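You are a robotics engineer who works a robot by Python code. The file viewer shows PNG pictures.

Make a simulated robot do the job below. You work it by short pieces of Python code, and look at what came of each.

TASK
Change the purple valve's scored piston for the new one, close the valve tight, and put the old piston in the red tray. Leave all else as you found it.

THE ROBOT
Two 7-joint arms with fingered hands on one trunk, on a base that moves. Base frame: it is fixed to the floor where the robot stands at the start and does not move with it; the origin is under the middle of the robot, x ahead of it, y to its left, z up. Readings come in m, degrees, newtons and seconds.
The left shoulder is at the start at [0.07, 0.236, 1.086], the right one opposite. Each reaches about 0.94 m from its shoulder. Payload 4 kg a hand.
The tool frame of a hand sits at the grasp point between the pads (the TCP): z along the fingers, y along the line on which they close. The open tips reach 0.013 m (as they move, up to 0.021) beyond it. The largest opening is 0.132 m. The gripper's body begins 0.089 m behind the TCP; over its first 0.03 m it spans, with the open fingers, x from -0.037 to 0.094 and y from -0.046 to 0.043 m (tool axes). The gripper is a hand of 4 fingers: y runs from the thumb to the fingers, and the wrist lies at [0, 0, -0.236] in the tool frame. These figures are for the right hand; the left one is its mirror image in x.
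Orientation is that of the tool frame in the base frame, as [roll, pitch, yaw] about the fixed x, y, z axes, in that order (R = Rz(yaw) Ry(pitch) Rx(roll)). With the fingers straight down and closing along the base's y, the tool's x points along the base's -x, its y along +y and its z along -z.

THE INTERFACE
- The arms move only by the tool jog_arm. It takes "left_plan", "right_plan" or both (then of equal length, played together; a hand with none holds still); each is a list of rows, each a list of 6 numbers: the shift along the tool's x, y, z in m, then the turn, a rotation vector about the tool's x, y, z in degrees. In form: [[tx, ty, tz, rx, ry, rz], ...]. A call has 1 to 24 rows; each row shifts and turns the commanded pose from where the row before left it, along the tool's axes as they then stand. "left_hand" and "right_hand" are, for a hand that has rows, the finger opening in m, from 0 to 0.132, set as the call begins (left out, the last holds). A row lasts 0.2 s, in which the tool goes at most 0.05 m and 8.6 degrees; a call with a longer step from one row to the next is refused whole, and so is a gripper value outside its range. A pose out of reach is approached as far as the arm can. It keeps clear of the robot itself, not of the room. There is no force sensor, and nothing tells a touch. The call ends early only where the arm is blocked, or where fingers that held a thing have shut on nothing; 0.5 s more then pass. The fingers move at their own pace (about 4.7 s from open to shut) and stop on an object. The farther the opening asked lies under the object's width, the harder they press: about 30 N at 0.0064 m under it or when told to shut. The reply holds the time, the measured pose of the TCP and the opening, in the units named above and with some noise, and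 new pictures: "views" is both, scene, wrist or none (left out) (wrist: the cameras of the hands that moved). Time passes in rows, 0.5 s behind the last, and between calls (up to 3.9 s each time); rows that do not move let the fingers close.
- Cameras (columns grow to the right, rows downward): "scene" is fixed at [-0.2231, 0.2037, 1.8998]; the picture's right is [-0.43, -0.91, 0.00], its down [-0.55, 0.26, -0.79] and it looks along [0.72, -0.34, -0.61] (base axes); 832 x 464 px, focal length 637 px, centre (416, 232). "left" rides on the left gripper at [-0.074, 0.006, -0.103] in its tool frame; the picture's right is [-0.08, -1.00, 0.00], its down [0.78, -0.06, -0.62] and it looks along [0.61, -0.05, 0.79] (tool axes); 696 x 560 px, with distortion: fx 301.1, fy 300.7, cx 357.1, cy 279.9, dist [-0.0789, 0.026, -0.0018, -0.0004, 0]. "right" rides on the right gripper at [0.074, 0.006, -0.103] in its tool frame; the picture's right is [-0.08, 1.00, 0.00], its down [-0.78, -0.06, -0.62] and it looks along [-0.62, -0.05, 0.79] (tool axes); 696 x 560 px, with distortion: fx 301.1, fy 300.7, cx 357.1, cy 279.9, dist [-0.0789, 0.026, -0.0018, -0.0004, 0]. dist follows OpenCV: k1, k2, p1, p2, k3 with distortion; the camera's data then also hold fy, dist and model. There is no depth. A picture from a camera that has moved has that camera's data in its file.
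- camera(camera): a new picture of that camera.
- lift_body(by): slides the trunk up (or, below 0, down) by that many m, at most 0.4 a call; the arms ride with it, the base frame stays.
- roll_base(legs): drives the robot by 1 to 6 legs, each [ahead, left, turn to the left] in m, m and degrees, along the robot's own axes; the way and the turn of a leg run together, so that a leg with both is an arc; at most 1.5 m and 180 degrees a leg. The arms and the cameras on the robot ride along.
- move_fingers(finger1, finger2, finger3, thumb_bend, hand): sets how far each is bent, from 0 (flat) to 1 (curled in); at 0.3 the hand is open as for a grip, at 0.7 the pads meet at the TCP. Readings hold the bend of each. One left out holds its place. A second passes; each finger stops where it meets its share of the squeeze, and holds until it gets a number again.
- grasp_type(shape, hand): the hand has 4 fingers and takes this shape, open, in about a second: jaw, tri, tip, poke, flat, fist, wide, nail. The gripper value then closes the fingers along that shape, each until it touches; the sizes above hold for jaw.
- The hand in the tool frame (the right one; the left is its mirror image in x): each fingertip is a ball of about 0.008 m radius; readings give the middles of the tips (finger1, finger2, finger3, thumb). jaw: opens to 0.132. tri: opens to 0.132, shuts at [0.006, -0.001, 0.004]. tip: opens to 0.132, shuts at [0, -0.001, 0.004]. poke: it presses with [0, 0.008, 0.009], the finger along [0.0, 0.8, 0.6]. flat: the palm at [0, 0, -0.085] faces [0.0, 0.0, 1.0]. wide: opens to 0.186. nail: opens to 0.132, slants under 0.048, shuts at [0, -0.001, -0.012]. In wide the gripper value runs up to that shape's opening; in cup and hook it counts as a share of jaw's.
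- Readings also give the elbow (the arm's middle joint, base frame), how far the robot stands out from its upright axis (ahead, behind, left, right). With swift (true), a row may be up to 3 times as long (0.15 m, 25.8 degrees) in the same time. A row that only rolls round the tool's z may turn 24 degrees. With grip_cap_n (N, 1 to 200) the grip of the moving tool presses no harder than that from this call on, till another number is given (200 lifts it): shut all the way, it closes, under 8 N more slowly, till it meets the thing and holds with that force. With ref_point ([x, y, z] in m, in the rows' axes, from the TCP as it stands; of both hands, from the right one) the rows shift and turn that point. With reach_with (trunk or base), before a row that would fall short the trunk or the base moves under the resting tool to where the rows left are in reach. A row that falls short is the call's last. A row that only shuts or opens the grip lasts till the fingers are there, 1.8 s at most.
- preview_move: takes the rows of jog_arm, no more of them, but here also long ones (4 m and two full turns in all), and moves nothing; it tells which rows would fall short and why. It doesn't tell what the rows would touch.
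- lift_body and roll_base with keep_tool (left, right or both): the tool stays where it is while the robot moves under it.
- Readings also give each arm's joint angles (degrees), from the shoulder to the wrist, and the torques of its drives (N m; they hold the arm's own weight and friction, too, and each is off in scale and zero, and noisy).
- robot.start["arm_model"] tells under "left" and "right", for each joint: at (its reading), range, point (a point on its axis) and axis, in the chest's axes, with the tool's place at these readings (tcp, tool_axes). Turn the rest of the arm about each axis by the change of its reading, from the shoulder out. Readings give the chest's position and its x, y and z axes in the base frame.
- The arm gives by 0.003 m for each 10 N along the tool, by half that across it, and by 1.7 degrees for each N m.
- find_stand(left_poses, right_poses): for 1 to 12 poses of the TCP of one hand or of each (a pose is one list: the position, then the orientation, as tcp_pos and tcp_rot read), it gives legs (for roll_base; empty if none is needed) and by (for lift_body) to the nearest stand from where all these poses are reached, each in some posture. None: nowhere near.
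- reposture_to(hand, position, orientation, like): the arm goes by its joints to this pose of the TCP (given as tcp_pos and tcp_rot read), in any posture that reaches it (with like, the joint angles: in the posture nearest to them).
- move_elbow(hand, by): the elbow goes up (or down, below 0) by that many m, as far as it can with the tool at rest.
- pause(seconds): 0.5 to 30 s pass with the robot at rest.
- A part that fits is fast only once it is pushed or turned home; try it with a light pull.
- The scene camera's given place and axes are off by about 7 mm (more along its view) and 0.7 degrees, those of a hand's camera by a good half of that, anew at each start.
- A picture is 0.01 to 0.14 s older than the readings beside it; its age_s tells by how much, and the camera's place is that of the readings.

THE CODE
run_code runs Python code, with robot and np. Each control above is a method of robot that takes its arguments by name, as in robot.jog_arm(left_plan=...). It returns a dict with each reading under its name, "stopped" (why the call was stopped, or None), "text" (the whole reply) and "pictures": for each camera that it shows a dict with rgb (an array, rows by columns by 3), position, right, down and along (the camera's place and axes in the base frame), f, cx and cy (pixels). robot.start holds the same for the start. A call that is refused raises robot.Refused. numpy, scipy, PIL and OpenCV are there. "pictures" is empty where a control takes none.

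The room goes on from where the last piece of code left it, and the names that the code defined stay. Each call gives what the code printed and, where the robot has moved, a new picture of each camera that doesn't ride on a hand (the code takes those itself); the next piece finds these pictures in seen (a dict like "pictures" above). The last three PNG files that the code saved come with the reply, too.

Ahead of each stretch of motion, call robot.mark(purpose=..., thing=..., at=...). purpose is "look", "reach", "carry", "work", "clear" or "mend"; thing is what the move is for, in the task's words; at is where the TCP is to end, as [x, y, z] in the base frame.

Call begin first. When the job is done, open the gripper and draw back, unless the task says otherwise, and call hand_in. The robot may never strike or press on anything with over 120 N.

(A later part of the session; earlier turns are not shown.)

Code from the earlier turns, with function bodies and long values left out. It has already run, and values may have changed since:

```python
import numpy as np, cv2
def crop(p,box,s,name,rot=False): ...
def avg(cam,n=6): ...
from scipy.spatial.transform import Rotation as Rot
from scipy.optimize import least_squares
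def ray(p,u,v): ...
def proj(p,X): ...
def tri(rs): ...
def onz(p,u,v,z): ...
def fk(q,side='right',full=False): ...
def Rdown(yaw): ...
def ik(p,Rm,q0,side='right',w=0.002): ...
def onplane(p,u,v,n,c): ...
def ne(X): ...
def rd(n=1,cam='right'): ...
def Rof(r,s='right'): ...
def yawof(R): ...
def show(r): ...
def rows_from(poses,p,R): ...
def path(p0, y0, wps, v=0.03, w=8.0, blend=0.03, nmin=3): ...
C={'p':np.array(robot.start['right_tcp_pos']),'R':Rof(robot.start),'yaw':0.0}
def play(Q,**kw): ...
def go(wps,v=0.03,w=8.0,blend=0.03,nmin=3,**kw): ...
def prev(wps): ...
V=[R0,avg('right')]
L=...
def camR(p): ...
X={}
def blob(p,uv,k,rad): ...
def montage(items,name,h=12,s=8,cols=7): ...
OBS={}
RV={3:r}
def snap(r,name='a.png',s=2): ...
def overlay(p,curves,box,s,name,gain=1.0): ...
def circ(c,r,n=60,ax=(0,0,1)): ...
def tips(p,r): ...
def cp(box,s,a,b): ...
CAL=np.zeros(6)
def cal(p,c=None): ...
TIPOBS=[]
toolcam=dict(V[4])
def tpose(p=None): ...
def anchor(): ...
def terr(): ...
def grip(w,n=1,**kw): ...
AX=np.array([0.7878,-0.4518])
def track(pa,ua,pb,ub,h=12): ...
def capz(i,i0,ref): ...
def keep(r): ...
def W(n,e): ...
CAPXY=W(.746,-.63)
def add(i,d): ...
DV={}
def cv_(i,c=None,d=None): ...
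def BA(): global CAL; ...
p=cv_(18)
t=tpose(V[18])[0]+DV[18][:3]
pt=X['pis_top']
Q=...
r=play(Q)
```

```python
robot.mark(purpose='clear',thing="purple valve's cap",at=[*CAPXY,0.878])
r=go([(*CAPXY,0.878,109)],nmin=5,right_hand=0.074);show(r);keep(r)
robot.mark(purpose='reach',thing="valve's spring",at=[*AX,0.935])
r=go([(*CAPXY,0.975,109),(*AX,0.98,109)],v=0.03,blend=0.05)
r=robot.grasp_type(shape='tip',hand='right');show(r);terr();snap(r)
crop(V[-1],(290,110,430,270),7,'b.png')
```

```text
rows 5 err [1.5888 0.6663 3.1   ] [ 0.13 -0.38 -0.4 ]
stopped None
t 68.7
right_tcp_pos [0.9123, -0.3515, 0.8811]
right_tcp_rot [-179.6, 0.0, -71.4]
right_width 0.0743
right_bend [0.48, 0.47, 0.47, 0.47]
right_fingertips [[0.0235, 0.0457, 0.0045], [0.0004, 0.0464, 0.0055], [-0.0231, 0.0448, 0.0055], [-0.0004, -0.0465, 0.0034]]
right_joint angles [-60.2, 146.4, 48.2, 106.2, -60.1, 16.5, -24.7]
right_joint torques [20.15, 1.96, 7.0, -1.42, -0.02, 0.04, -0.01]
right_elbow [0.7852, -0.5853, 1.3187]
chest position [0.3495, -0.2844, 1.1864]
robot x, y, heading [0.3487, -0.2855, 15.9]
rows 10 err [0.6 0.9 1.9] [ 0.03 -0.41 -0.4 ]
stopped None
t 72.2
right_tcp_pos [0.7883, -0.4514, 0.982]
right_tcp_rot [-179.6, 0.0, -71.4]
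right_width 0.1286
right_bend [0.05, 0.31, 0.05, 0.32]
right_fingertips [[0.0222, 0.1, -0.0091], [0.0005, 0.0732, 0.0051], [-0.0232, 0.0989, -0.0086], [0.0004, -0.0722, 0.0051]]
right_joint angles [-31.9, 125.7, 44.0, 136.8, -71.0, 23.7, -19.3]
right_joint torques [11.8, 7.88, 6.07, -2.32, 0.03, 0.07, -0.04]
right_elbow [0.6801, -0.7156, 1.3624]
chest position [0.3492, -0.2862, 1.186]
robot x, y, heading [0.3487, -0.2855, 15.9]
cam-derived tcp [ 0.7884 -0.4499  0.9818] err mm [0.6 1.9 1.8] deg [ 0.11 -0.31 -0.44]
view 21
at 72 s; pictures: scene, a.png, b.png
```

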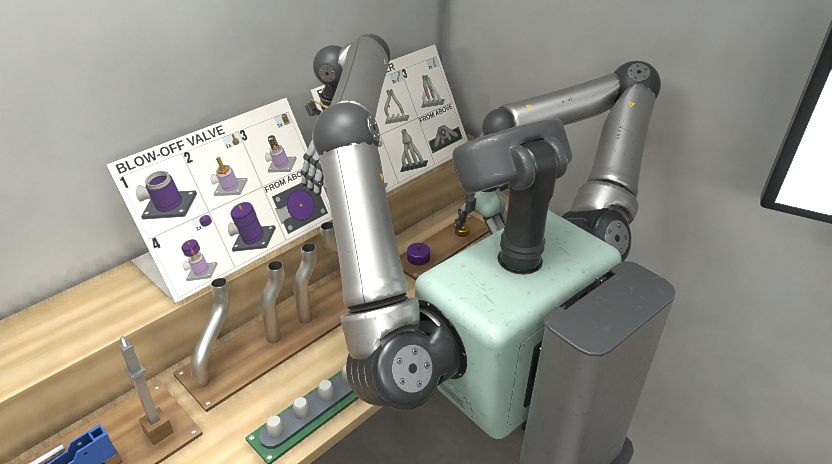

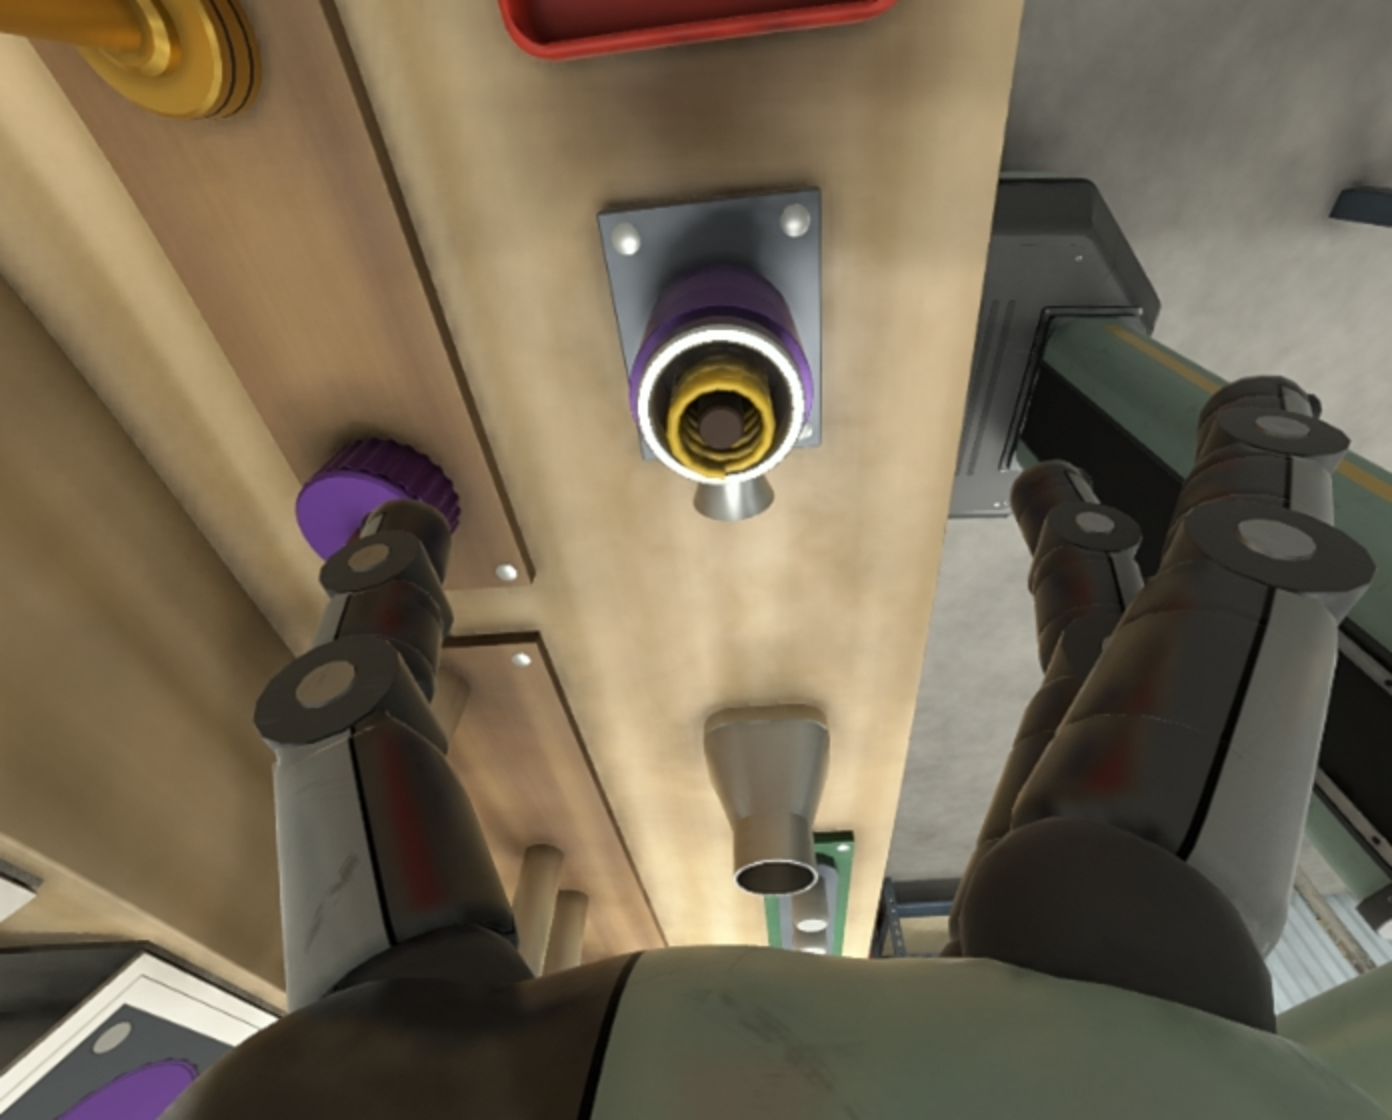

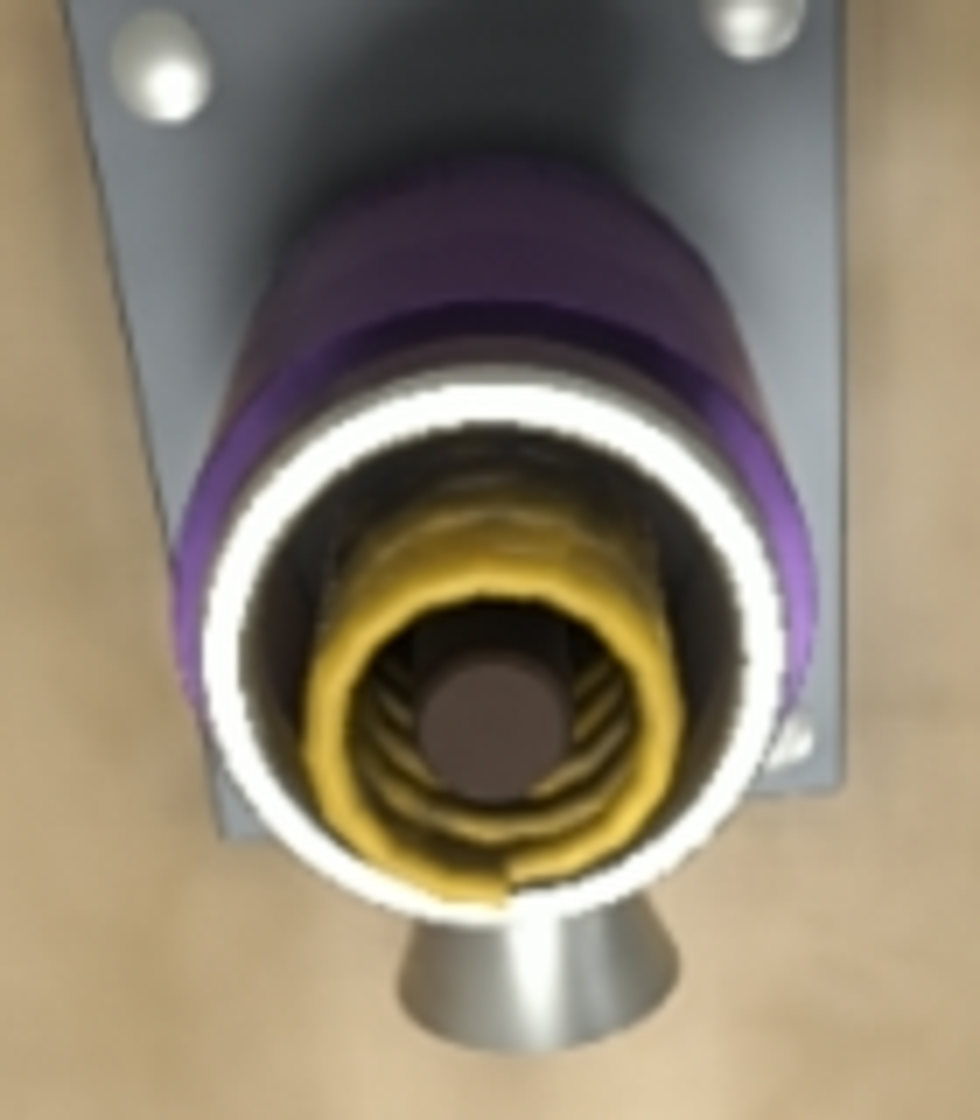

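```python
add(21,{'ps_fr':(626,239),'ps_nr':(795,220.5),'b_nl':(506,572)})
add(19,{'ps_fl':(1255,393)})
BA()
AX=np.mean([X[k] for k in X if k[:2]=='ps'],0)[:2]
def fitc(p,box,s,pp,z):
    Wp=np.array([onz(p,*cp(box,s,*ab),z)[:2] for ab in pp])
    return least_squares(lambda x:np.linalg.norm(Wp-x[:2],axis=1)-x[2],np.r_[Wp.mean(0),.02]).x
def onaxis(p,box,s,pp,ax):
    z=least_squares(lambda z:fitc(p,box,s,pp,z[0])[:2]-ax,[.92],diff_step=1e-3).x[0];return z,fitc(p,box,s,pp,z)
p=cv_(21)
for nm,pp in {'rim out':[(203,660),(783,655),(495,383),(470,925)],'rim in':[(240,660),(746,655),(495,423),(300,815)],'spring in':[(347,740),(640,720),(495,597),(470,873)],'spring out':[(305,750),(683,725),(470,903),(600,860)],'stem':[(417,725),(570,722),(493,650),(493,801)],'shoulder':[(170,610),(817,605),(495,300)]}.items():
    print(nm,*onaxis(p,(290,110),7,pp,AX))
print(tpose(V[21])[0]+DV[21][:3],tpose(V[19])[0]+DV[19][:3])
```

```text
cal [-0.2214  0.3709 -0.5771] [-0.0216 -0.0846  0.0508] sd [0.4129 0.6473 0.9074] [0.0867 0.0765 0.0994] rms 0.39722284264521435
b_fl [ 0.9275 -0.2947  0.8592] [0.7 0.8 1.3]
b_fr [ 1.0228 -0.5584  0.8592] [0.9 0.7 1.3]
b_nl [ 0.8616 -0.3186  0.8592] [0.5 0.7 1.3]
b_nr [ 0.957  -0.5823  0.8592] [0.7 0.7 1.3]
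bc_fr [ 1.0345 -0.5647  0.8582] [1.1 0.9 1.5]
bc_nr [ 0.9527 -0.5935  0.8582] [0.9 0.9 1.4]
nip_top [ 0.7873 -0.4516  0.9534] [0.3 0.4 1.1]
pc_nl [ 0.7362 -0.42    0.8568] [0.4 0.4 1.4]
pis_top [ 0.9625 -0.5038  0.9207] [0.8 0.6 1.3]
ps_fl [ 0.801  -0.405   0.8577] [0.3 0.3 1.1]
ps_fr [ 0.8277 -0.4785  0.8577] [0.3 0.4 1.1]
ps_nl [ 0.7465 -0.4247  0.8577] [0.3 0.3 1.1]
ps_nr [ 0.7732 -0.4983  0.8577] [0.3 0.4 1.1]
res (3, 'bc_nr') [-0.3727  2.329 ]
plate centre [ 0.7871 -0.4516  0.8577]
rim out 0.9210496612477425 [ 0.7873 -0.4516  0.0241]
rim in 0.9211616536059848 [ 0.7873 -0.4516  0.0211]
spring in 0.9334202129398428 [ 0.7872 -0.4516  0.0117]
spring out 0.9321601918610153 [ 0.7874 -0.4515  0.015 ]
stem 0.9308349741202693 [ 0.7872 -0.4516  0.0063]
shoulder 0.9121203637058862 [ 0.7872 -0.4516  0.028 ]
[ 0.7882 -0.4508  0.9818] [ 0.9121 -0.3514  0.879 ]
at 72 s; pictures: none, as the robot has not moved
```

```python
OFF=np.array([0.0003,0.0005,0.0012])
C['p']=C['p']+OFF
C['R']=Rot.from_rotvec([0.05,-0.3,-0.35],degrees=True).as_matrix()@C['R']
robot.mark(purpose='reach',thing="valve's spring",at=[*AX,0.935])
r=go([(*AX,0.9355,109)],nmin=14,right_hand=0.044);show(r);terr();snap(r)
def both(r):
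    return (np.array(r['right_tcp_pos'])+tpose()[0])/2
print(both(r))
def valve_curves():return [circ([*AX,.921],.0241),circ([*AX,.921],.0211),X['ps_fr'][None],X['ps_nr'][None]]
def tips2(i):
    p=cv_(i);t,R=tpose(V[i]);t=t+DV.get(i,np.zeros(6))[:3];out=[]
    for j,f in enumerate(RV[i]['right_fingertips']):
        c=R@f+t;out.append(circ(c,.0095 if j==3 else .0083,40,c-p['position']))
    return out
i=len(V)-1
overlay(cv_(i),valve_curves()+tips2(i),(250,110,470,330),5,'b.png',1.5)
overlay(cv_(18),tips2(18),(230,160,490,350),5,'c.png',1.6)
```

```text
rows 14 err [-0.0135 -0.6765  0.3   ] [ 0.16 -0.16  0.1 ]
stopped None
t 75.4
right_tcp_pos [0.7871, -0.4523, 0.9358]
right_tcp_rot [-179.8, 0.1, -70.9]
right_width 0.0434
right_bend [0.01, 0.57, 0.01, 0.57]
right_fingertips [[0.0228, 0.1029, -0.0123], [0.0002, 0.0294, 0.0048], [-0.0233, 0.1026, -0.0122], [0.0002, -0.0321, 0.0041]]
right_joint angles [-37.8, 125.8, 40.6, 137.5, -67.0, 15.6, -19.4]
right_joint torques [12.24, 6.73, 5.76, -1.63, 0.11, 0.03, -0.08]
right_elbow [0.6996, -0.7089, 1.3447]
chest position [0.3493, -0.2862, 1.186]
robot x, y, heading [0.3487, -0.2855, 15.9]
cam-derived tcp [ 0.7872 -0.4521  0.9355] err mm [ 0.1 -0.5  0. ] deg [ 0.18 -0.25  0.07]
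view 22
[ 0.7871 -0.4522  0.9357]
at 75 s; pictures: scene, a.png, b.png, c.png
```

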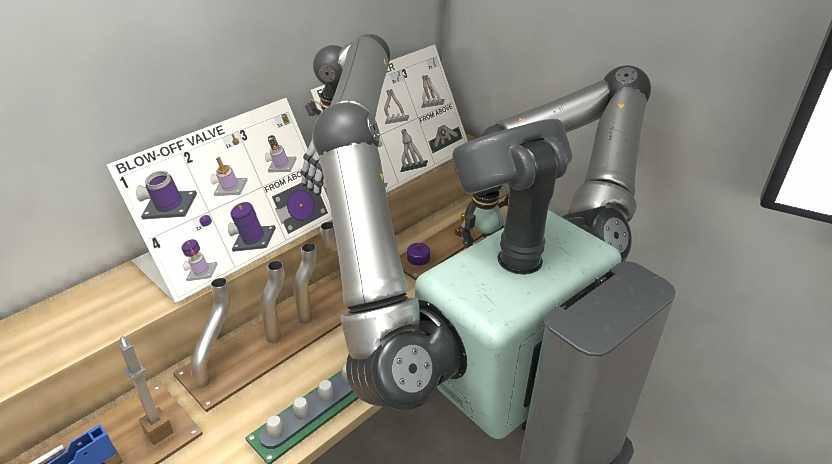

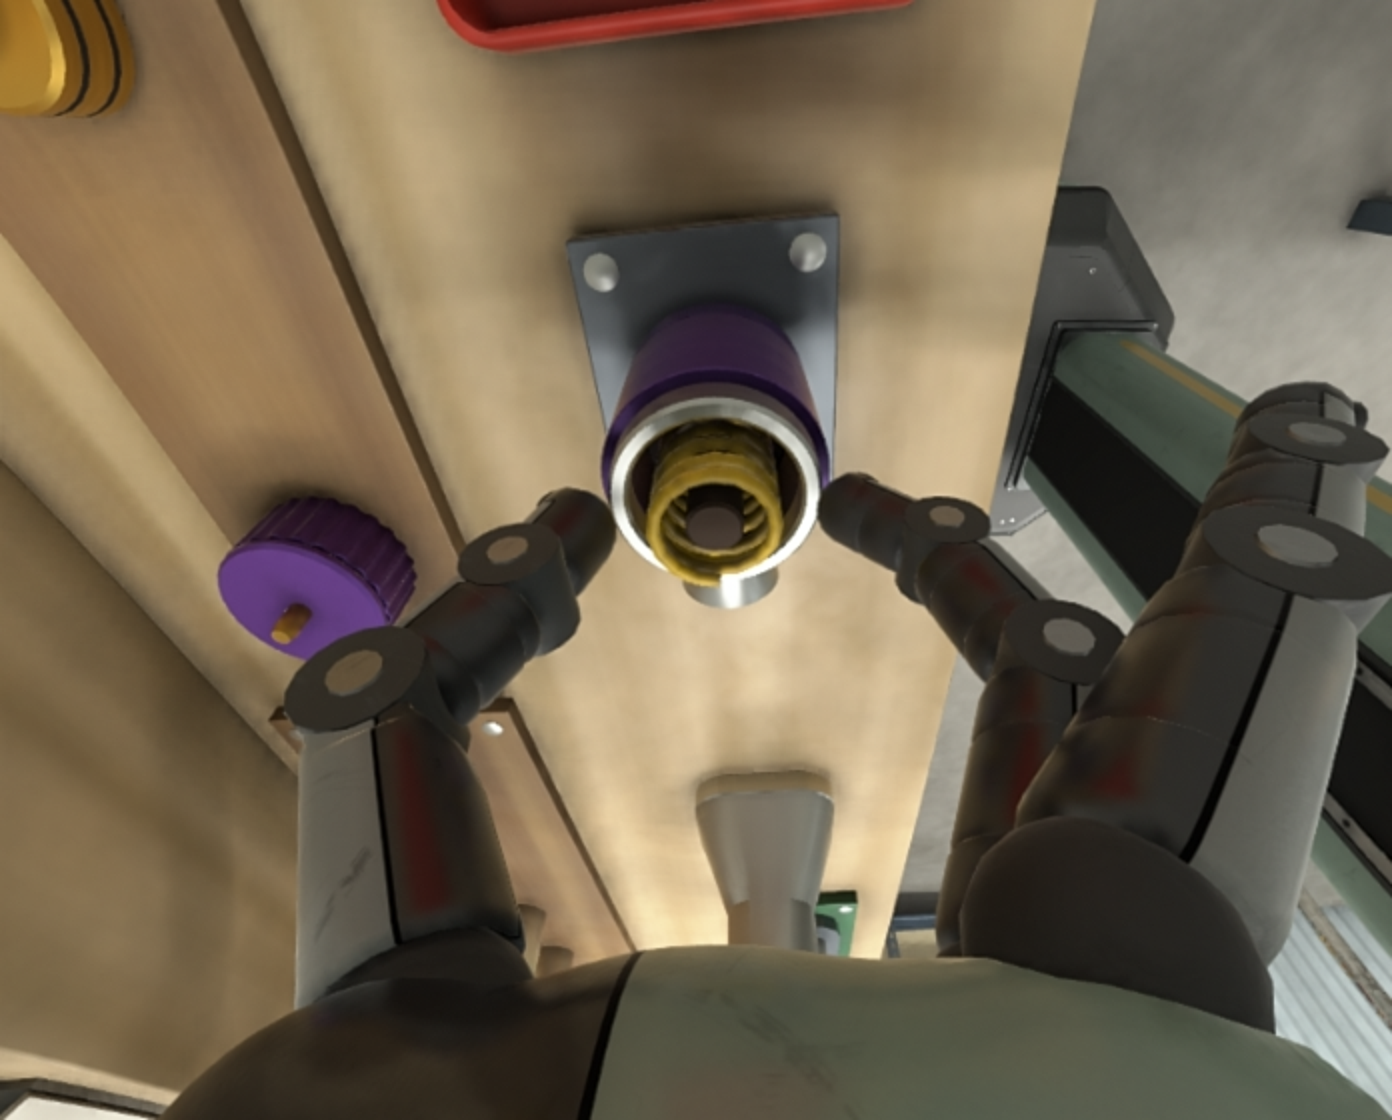

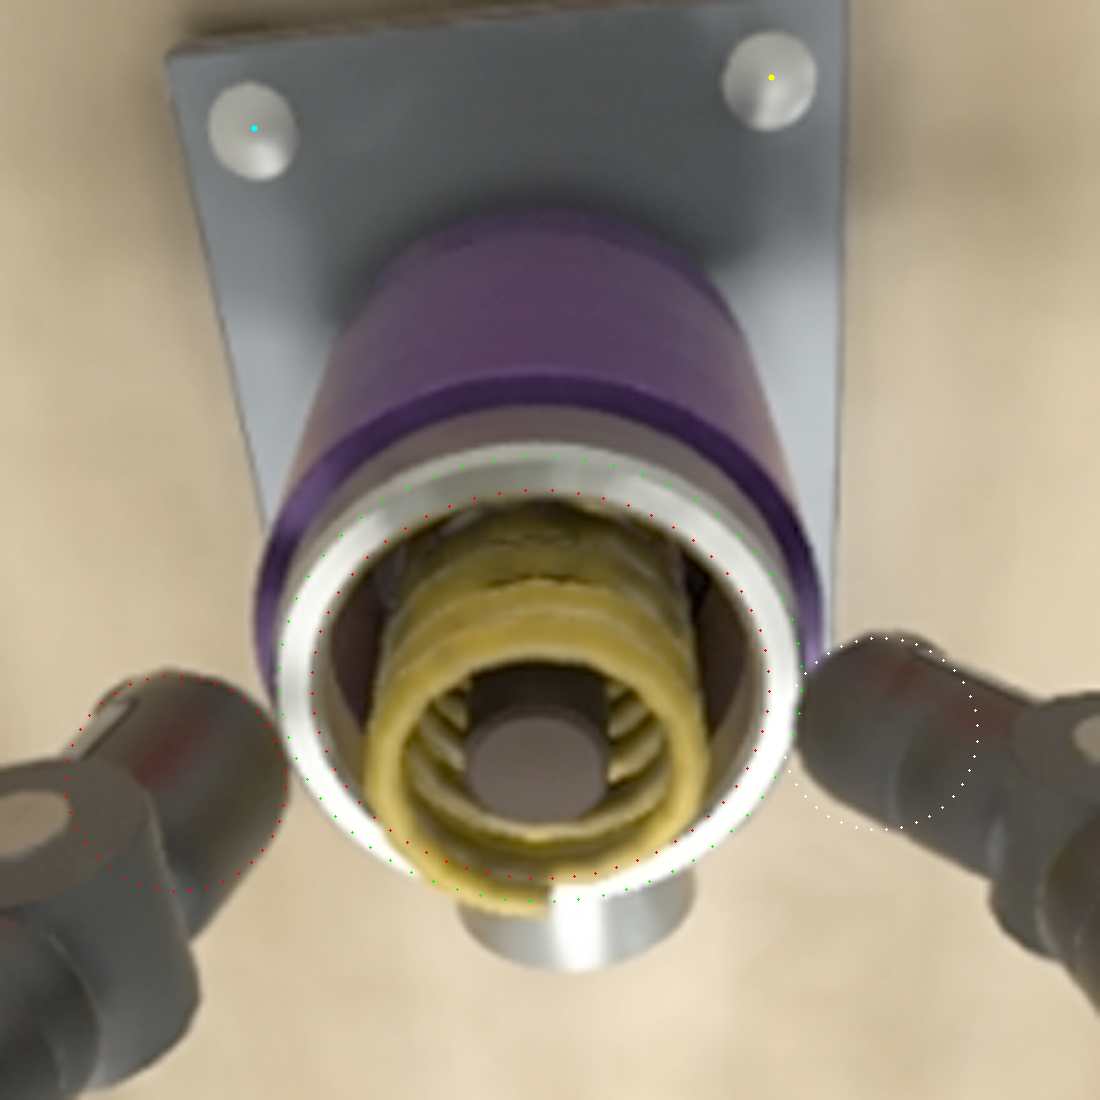

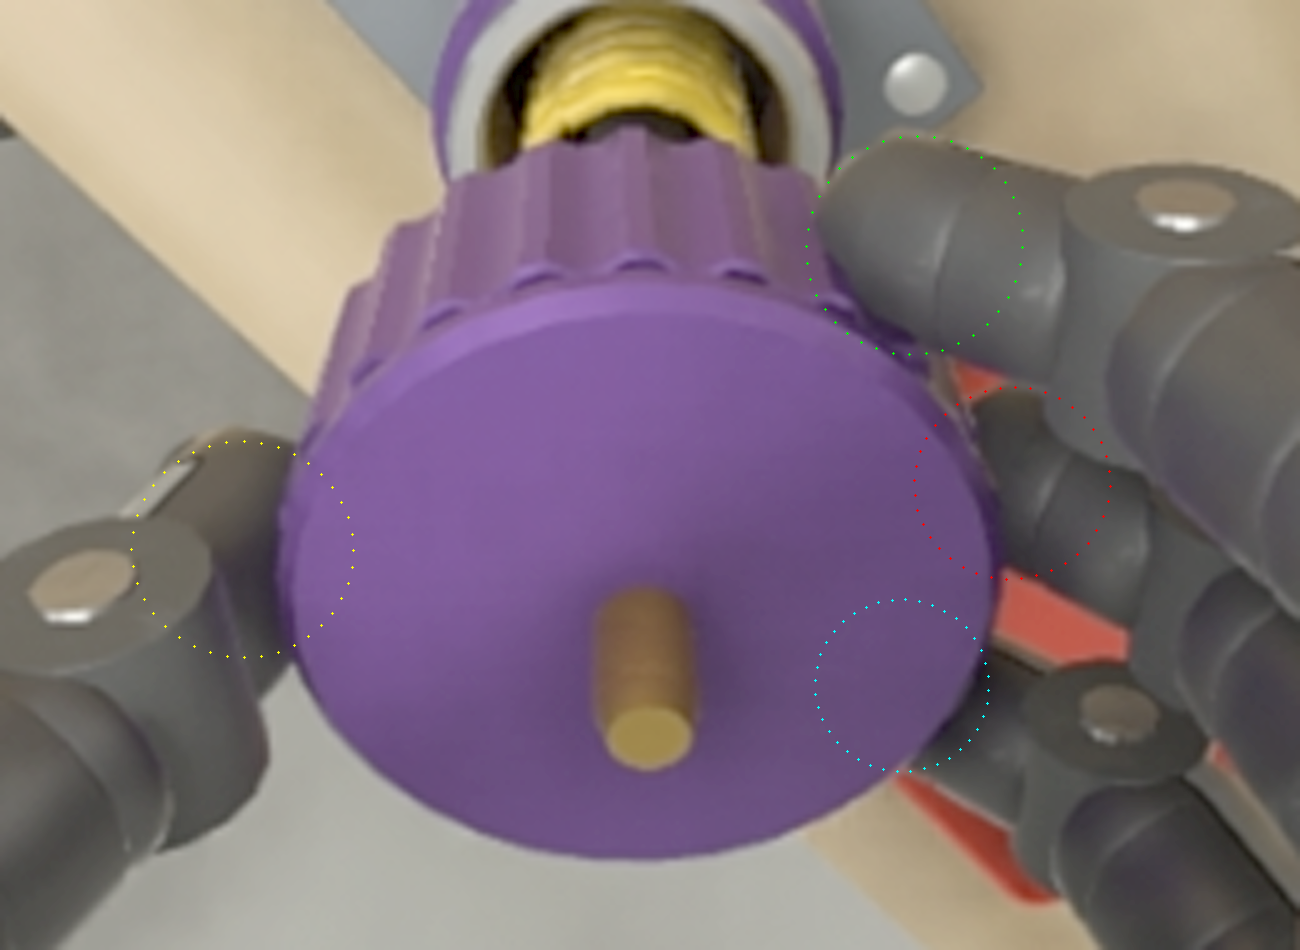

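```python
r=go([(*AX,0.9345,109)],nmin=6,right_hand=0.0,grip_cap_n=10);show(r);print(both(r));snap(r)
i=len(V)-1
overlay(cv_(i),valve_curves()+tips2(i),(250,110,470,330),5,'b.png',1.5)
```

```text
rows 6 err [-1.1135 -0.3765  2.2   ] [ 0.16 -0.47  0.2 ]
stopped None
t 77.9
right_tcp_pos [0.786, -0.452, 0.9367]
right_tcp_rot [-179.5, 0.0, -70.8]
right_width 0.0249
right_bend [0.16, 0.62, 0.23, 0.63]
right_fingertips [[0.0222, 0.0862, 0.0005], [0.0002, 0.0207, 0.0047], [-0.0231, 0.0807, 0.0022], [-0.0002, -0.0201, 0.0034]]
right_joint angles [-37.7, 125.8, 40.7, 137.6, -67.0, 15.5, -19.2]
right_joint torques [11.31, 7.15, 5.34, -0.74, 0.33, 0.33, -0.06]
right_elbow [0.6973, -0.712, 1.3447]
chest position [0.3491, -0.2862, 1.186]
robot x, y, heading [0.3487, -0.2855, 15.9]
[ 0.7863 -0.4518  0.9363]
view 23
at 78 s; pictures: scene, a.png, b.png
```

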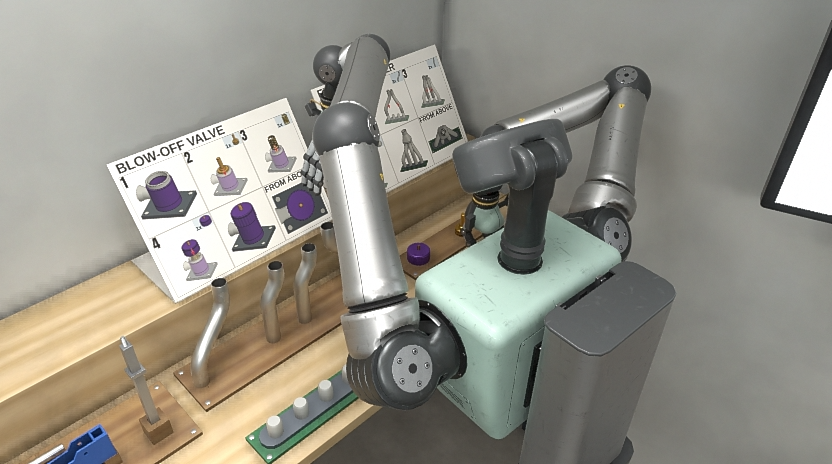

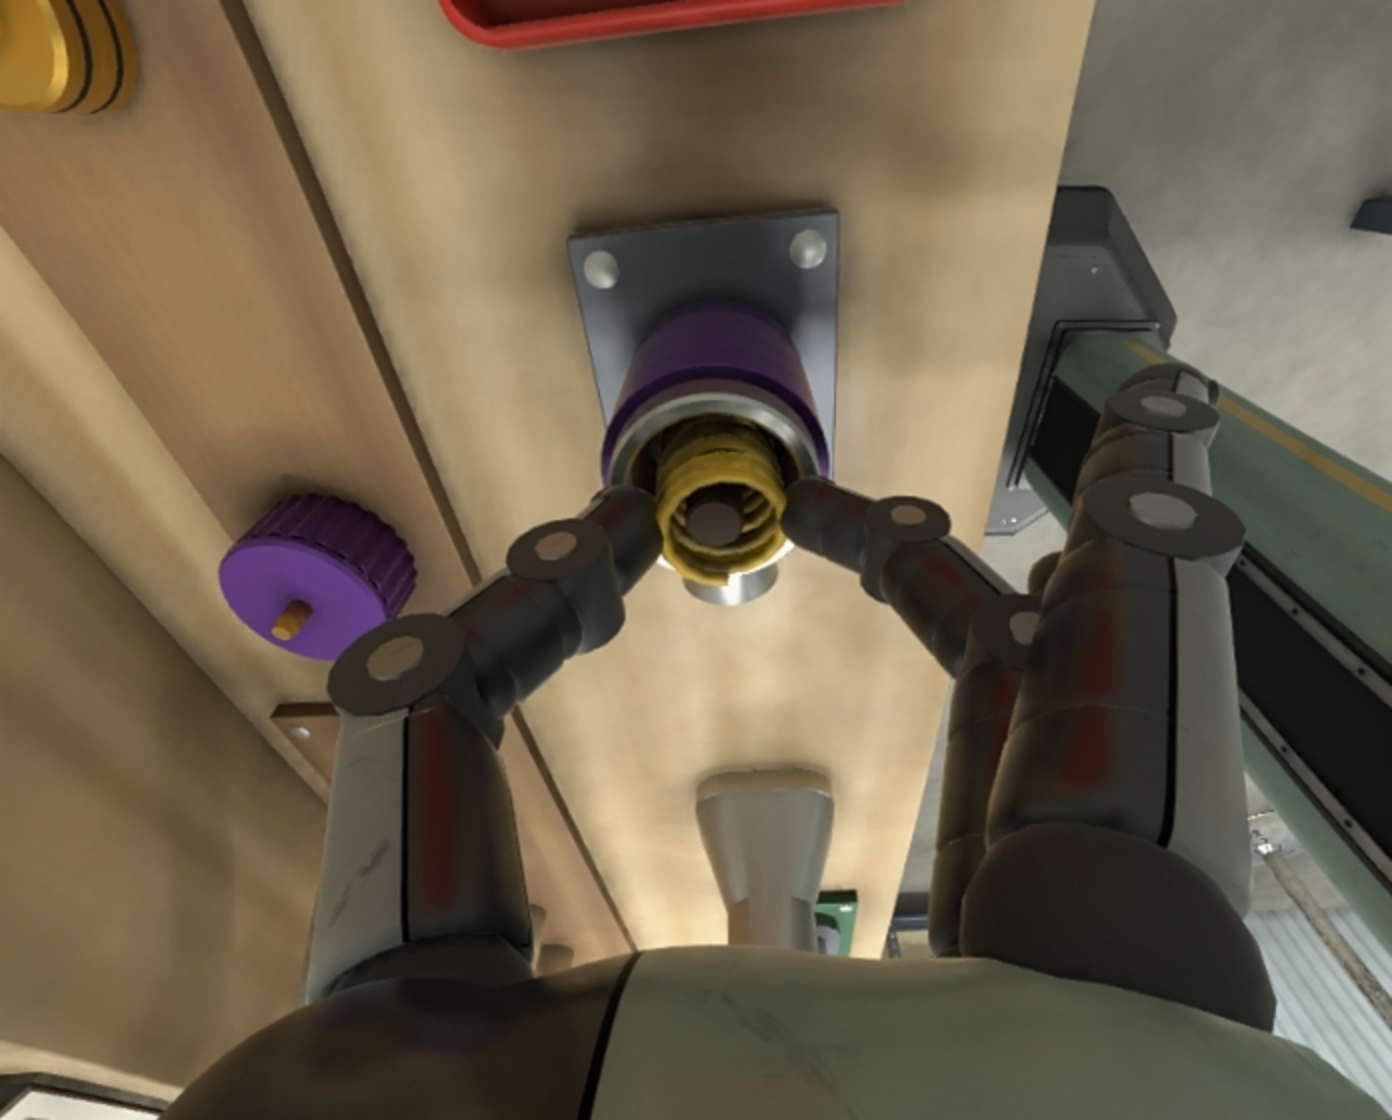

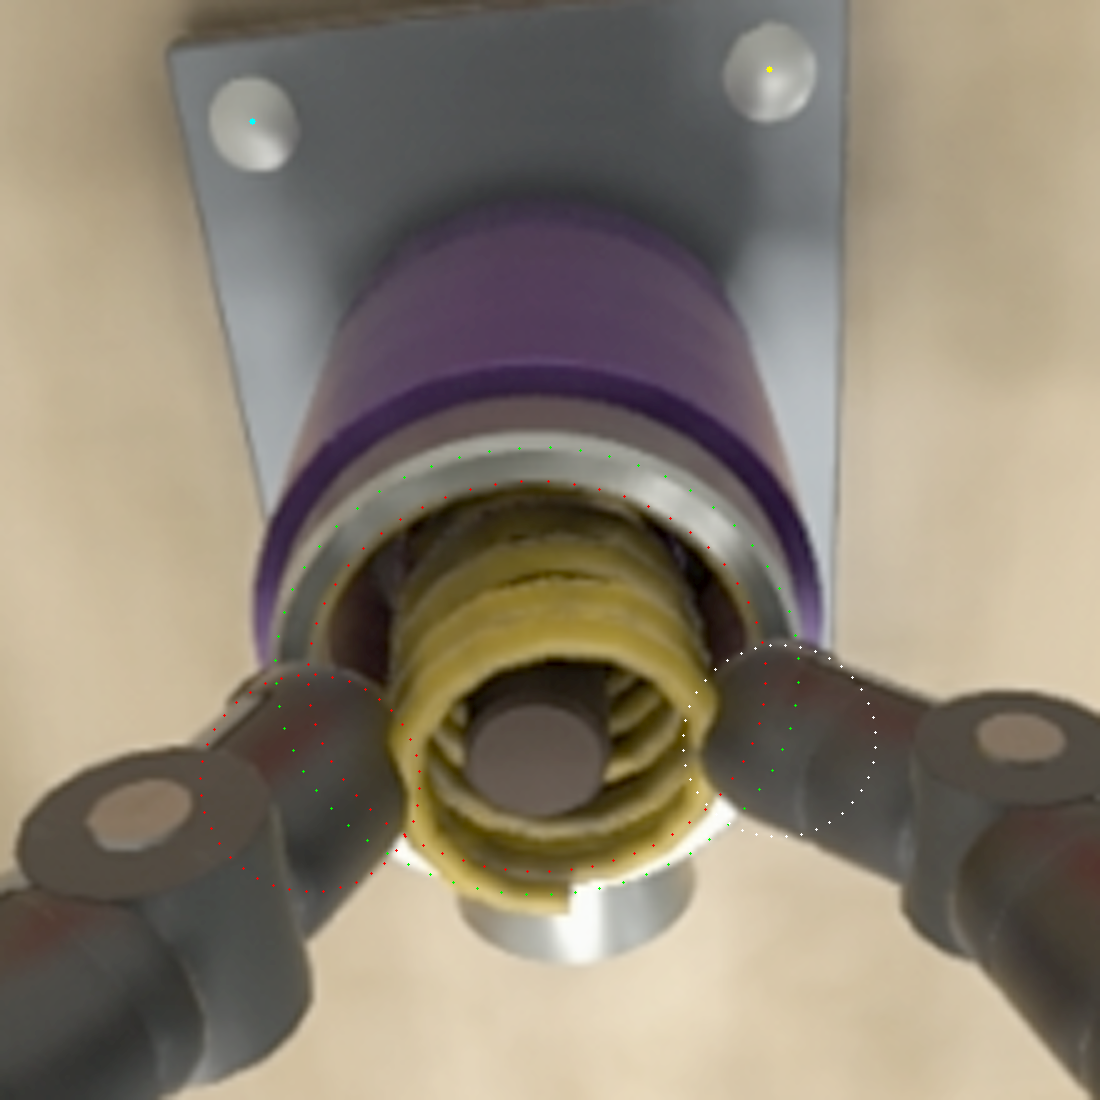

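```python
SPXY=W(.752,-.705)
robot.mark(purpose='carry',thing="valve's spring",at=[*SPXY,0.912])
r=go([(*AX,1.0,109)],v=0.008);show(r);print(both(r));snap(r)
i=len(V)-1
overlay(cv_(i),valve_curves(),(250,90,470,310),5,'b.png',1.5)
```

```text
rows 10 err [-0.9135 -1.6765  0.9   ] [-0.   0.   0.1]
stopped None
t 80.3
right_tcp_pos [0.7862, -0.4533, 1.0009]
right_tcp_rot [180.0, 0.0, -70.9]
right_width 0.0245
right_bend [0.19, 0.62, 0.27, 0.63]
right_fingertips [[0.0233, 0.0832, 0.0017], [0.0002, 0.0207, 0.0047], [-0.0231, 0.0782, 0.0043], [-0.0002, -0.0201, 0.0034]]
right_joint angles [-26.6, 127.6, 41.1, 136.4, -69.9, 27.8, -20.2]
right_joint torques [11.12, 8.06, 5.97, -2.47, 0.17, -0.01, -0.02]
right_elbow [0.6685, -0.7126, 1.3787]
chest position [0.3503, -0.286, 1.186]
robot x, y, heading [0.3487, -0.2855, 15.9]
[ 0.7862 -0.4532  1.0007]
view 24
at 80 s; pictures: scene, a.png, b.png
```

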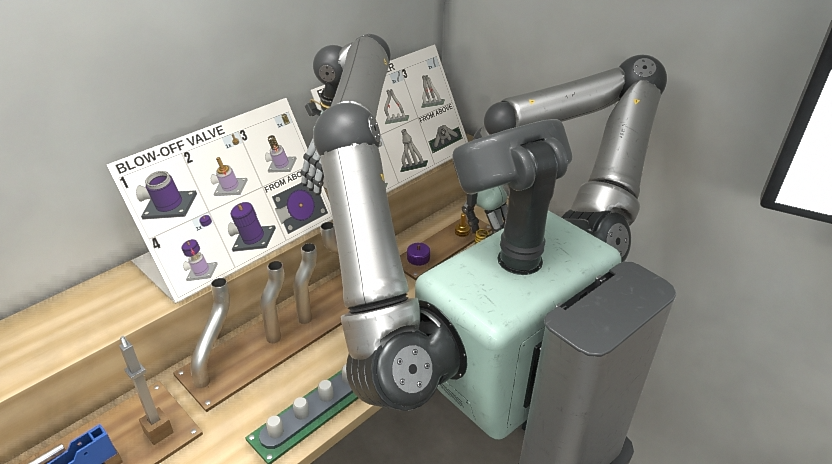

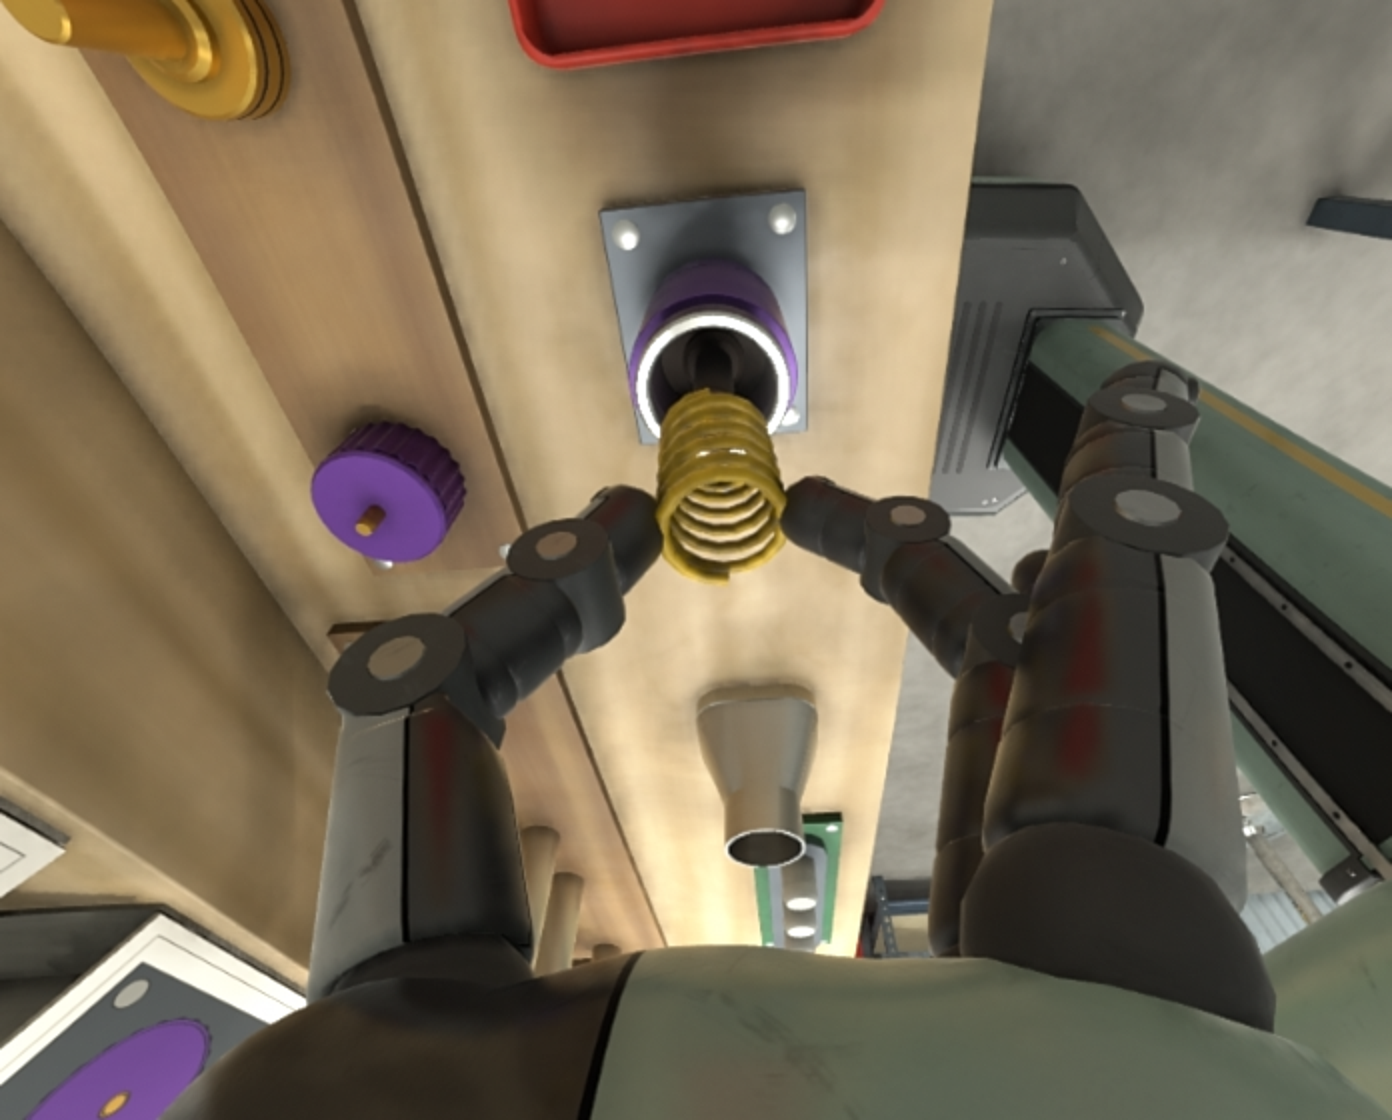

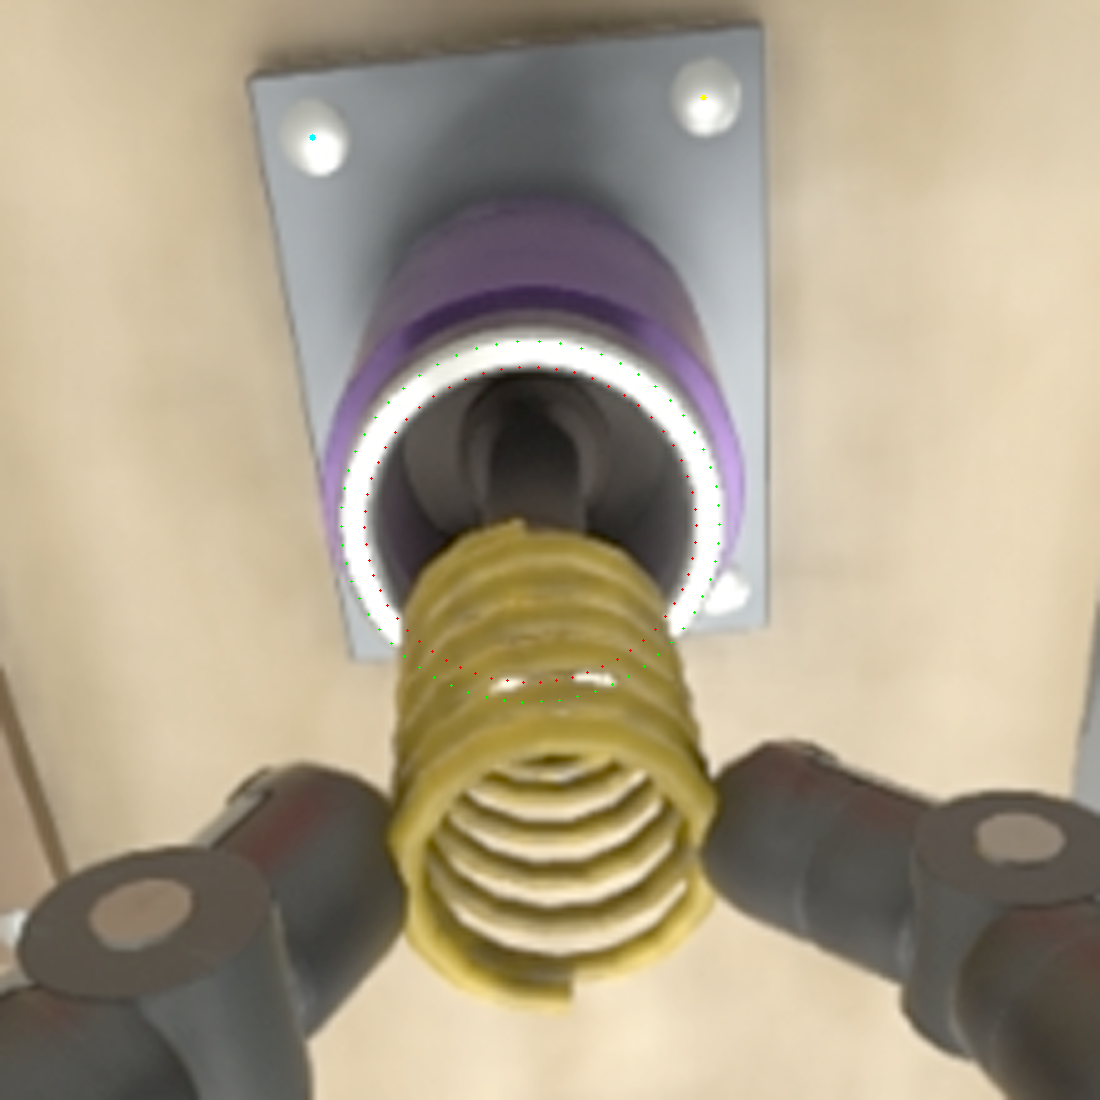

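```python
def tcam(i):
    q=cal(toolcam);q['rgb']=V[i]['rgb'];return q
p=tcam(24)
overlay(p,[circ([0,.0005,.0035],.015),circ([0,.0005,.0035],.0118),circ([0,0,.050],.015),circ([0,0,.027],.015)],(310,180,410,300),9,'a.png',1.3)
overlay(tcam(23),[circ([0,.0005,.0035],.015),circ([0,.0005,.0035],.0118),circ([0,0,.050],.015),circ([0,0,.027],.015)],(310,180,410,300),9,'b.png',1.3)
# piston dims from view 18
p=cv_(18);bx=(545,115);pt=X['pis_top']
print('head top',onaxis(p,bx,10,[(215,560),(350,700),(745,330),(600,172),(330,310),(500,660)],pt[:2]))
print('boss top',onaxis(p,bx,10,[(362,520),(450,612),(560,325),(430,380),(660,400)],pt[:2]))
for z in (.858,.86):print('bottom',[np.linalg.norm(onz(p,*cp(bx,10,*ab),z)[:2]-pt[:2]) for ab in [(90,470),(170,270),(300,165)]])
print('old head top',onaxis(cv_(24),(250,90),5,[(402,440),(415,495),(450,535)],AX))
S1=avg('scene');crop(S1,(440,195,520,260),12,'c.png')
```

```text
head top (np.float64(0.878224836204034), array([ 0.9625, -0.5038,  0.0196]))
boss top (np.float64(0.8824586765297123), array([ 0.9623, -0.504 ,  0.0109]))
bottom [np.float64(0.018879751909281754), np.float64(0.0184717023077361), np.float64(0.018565200589761344)]
bottom [np.float64(0.019868513546876555), np.float64(0.01985293865946624), np.float64(0.01959443458048128)]
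old head top (np.float64(0.8891227913080084), array([ 0.7891, -0.4512,  0.0167]))
at 80 s; pictures: a.png, b.png, c.png
```

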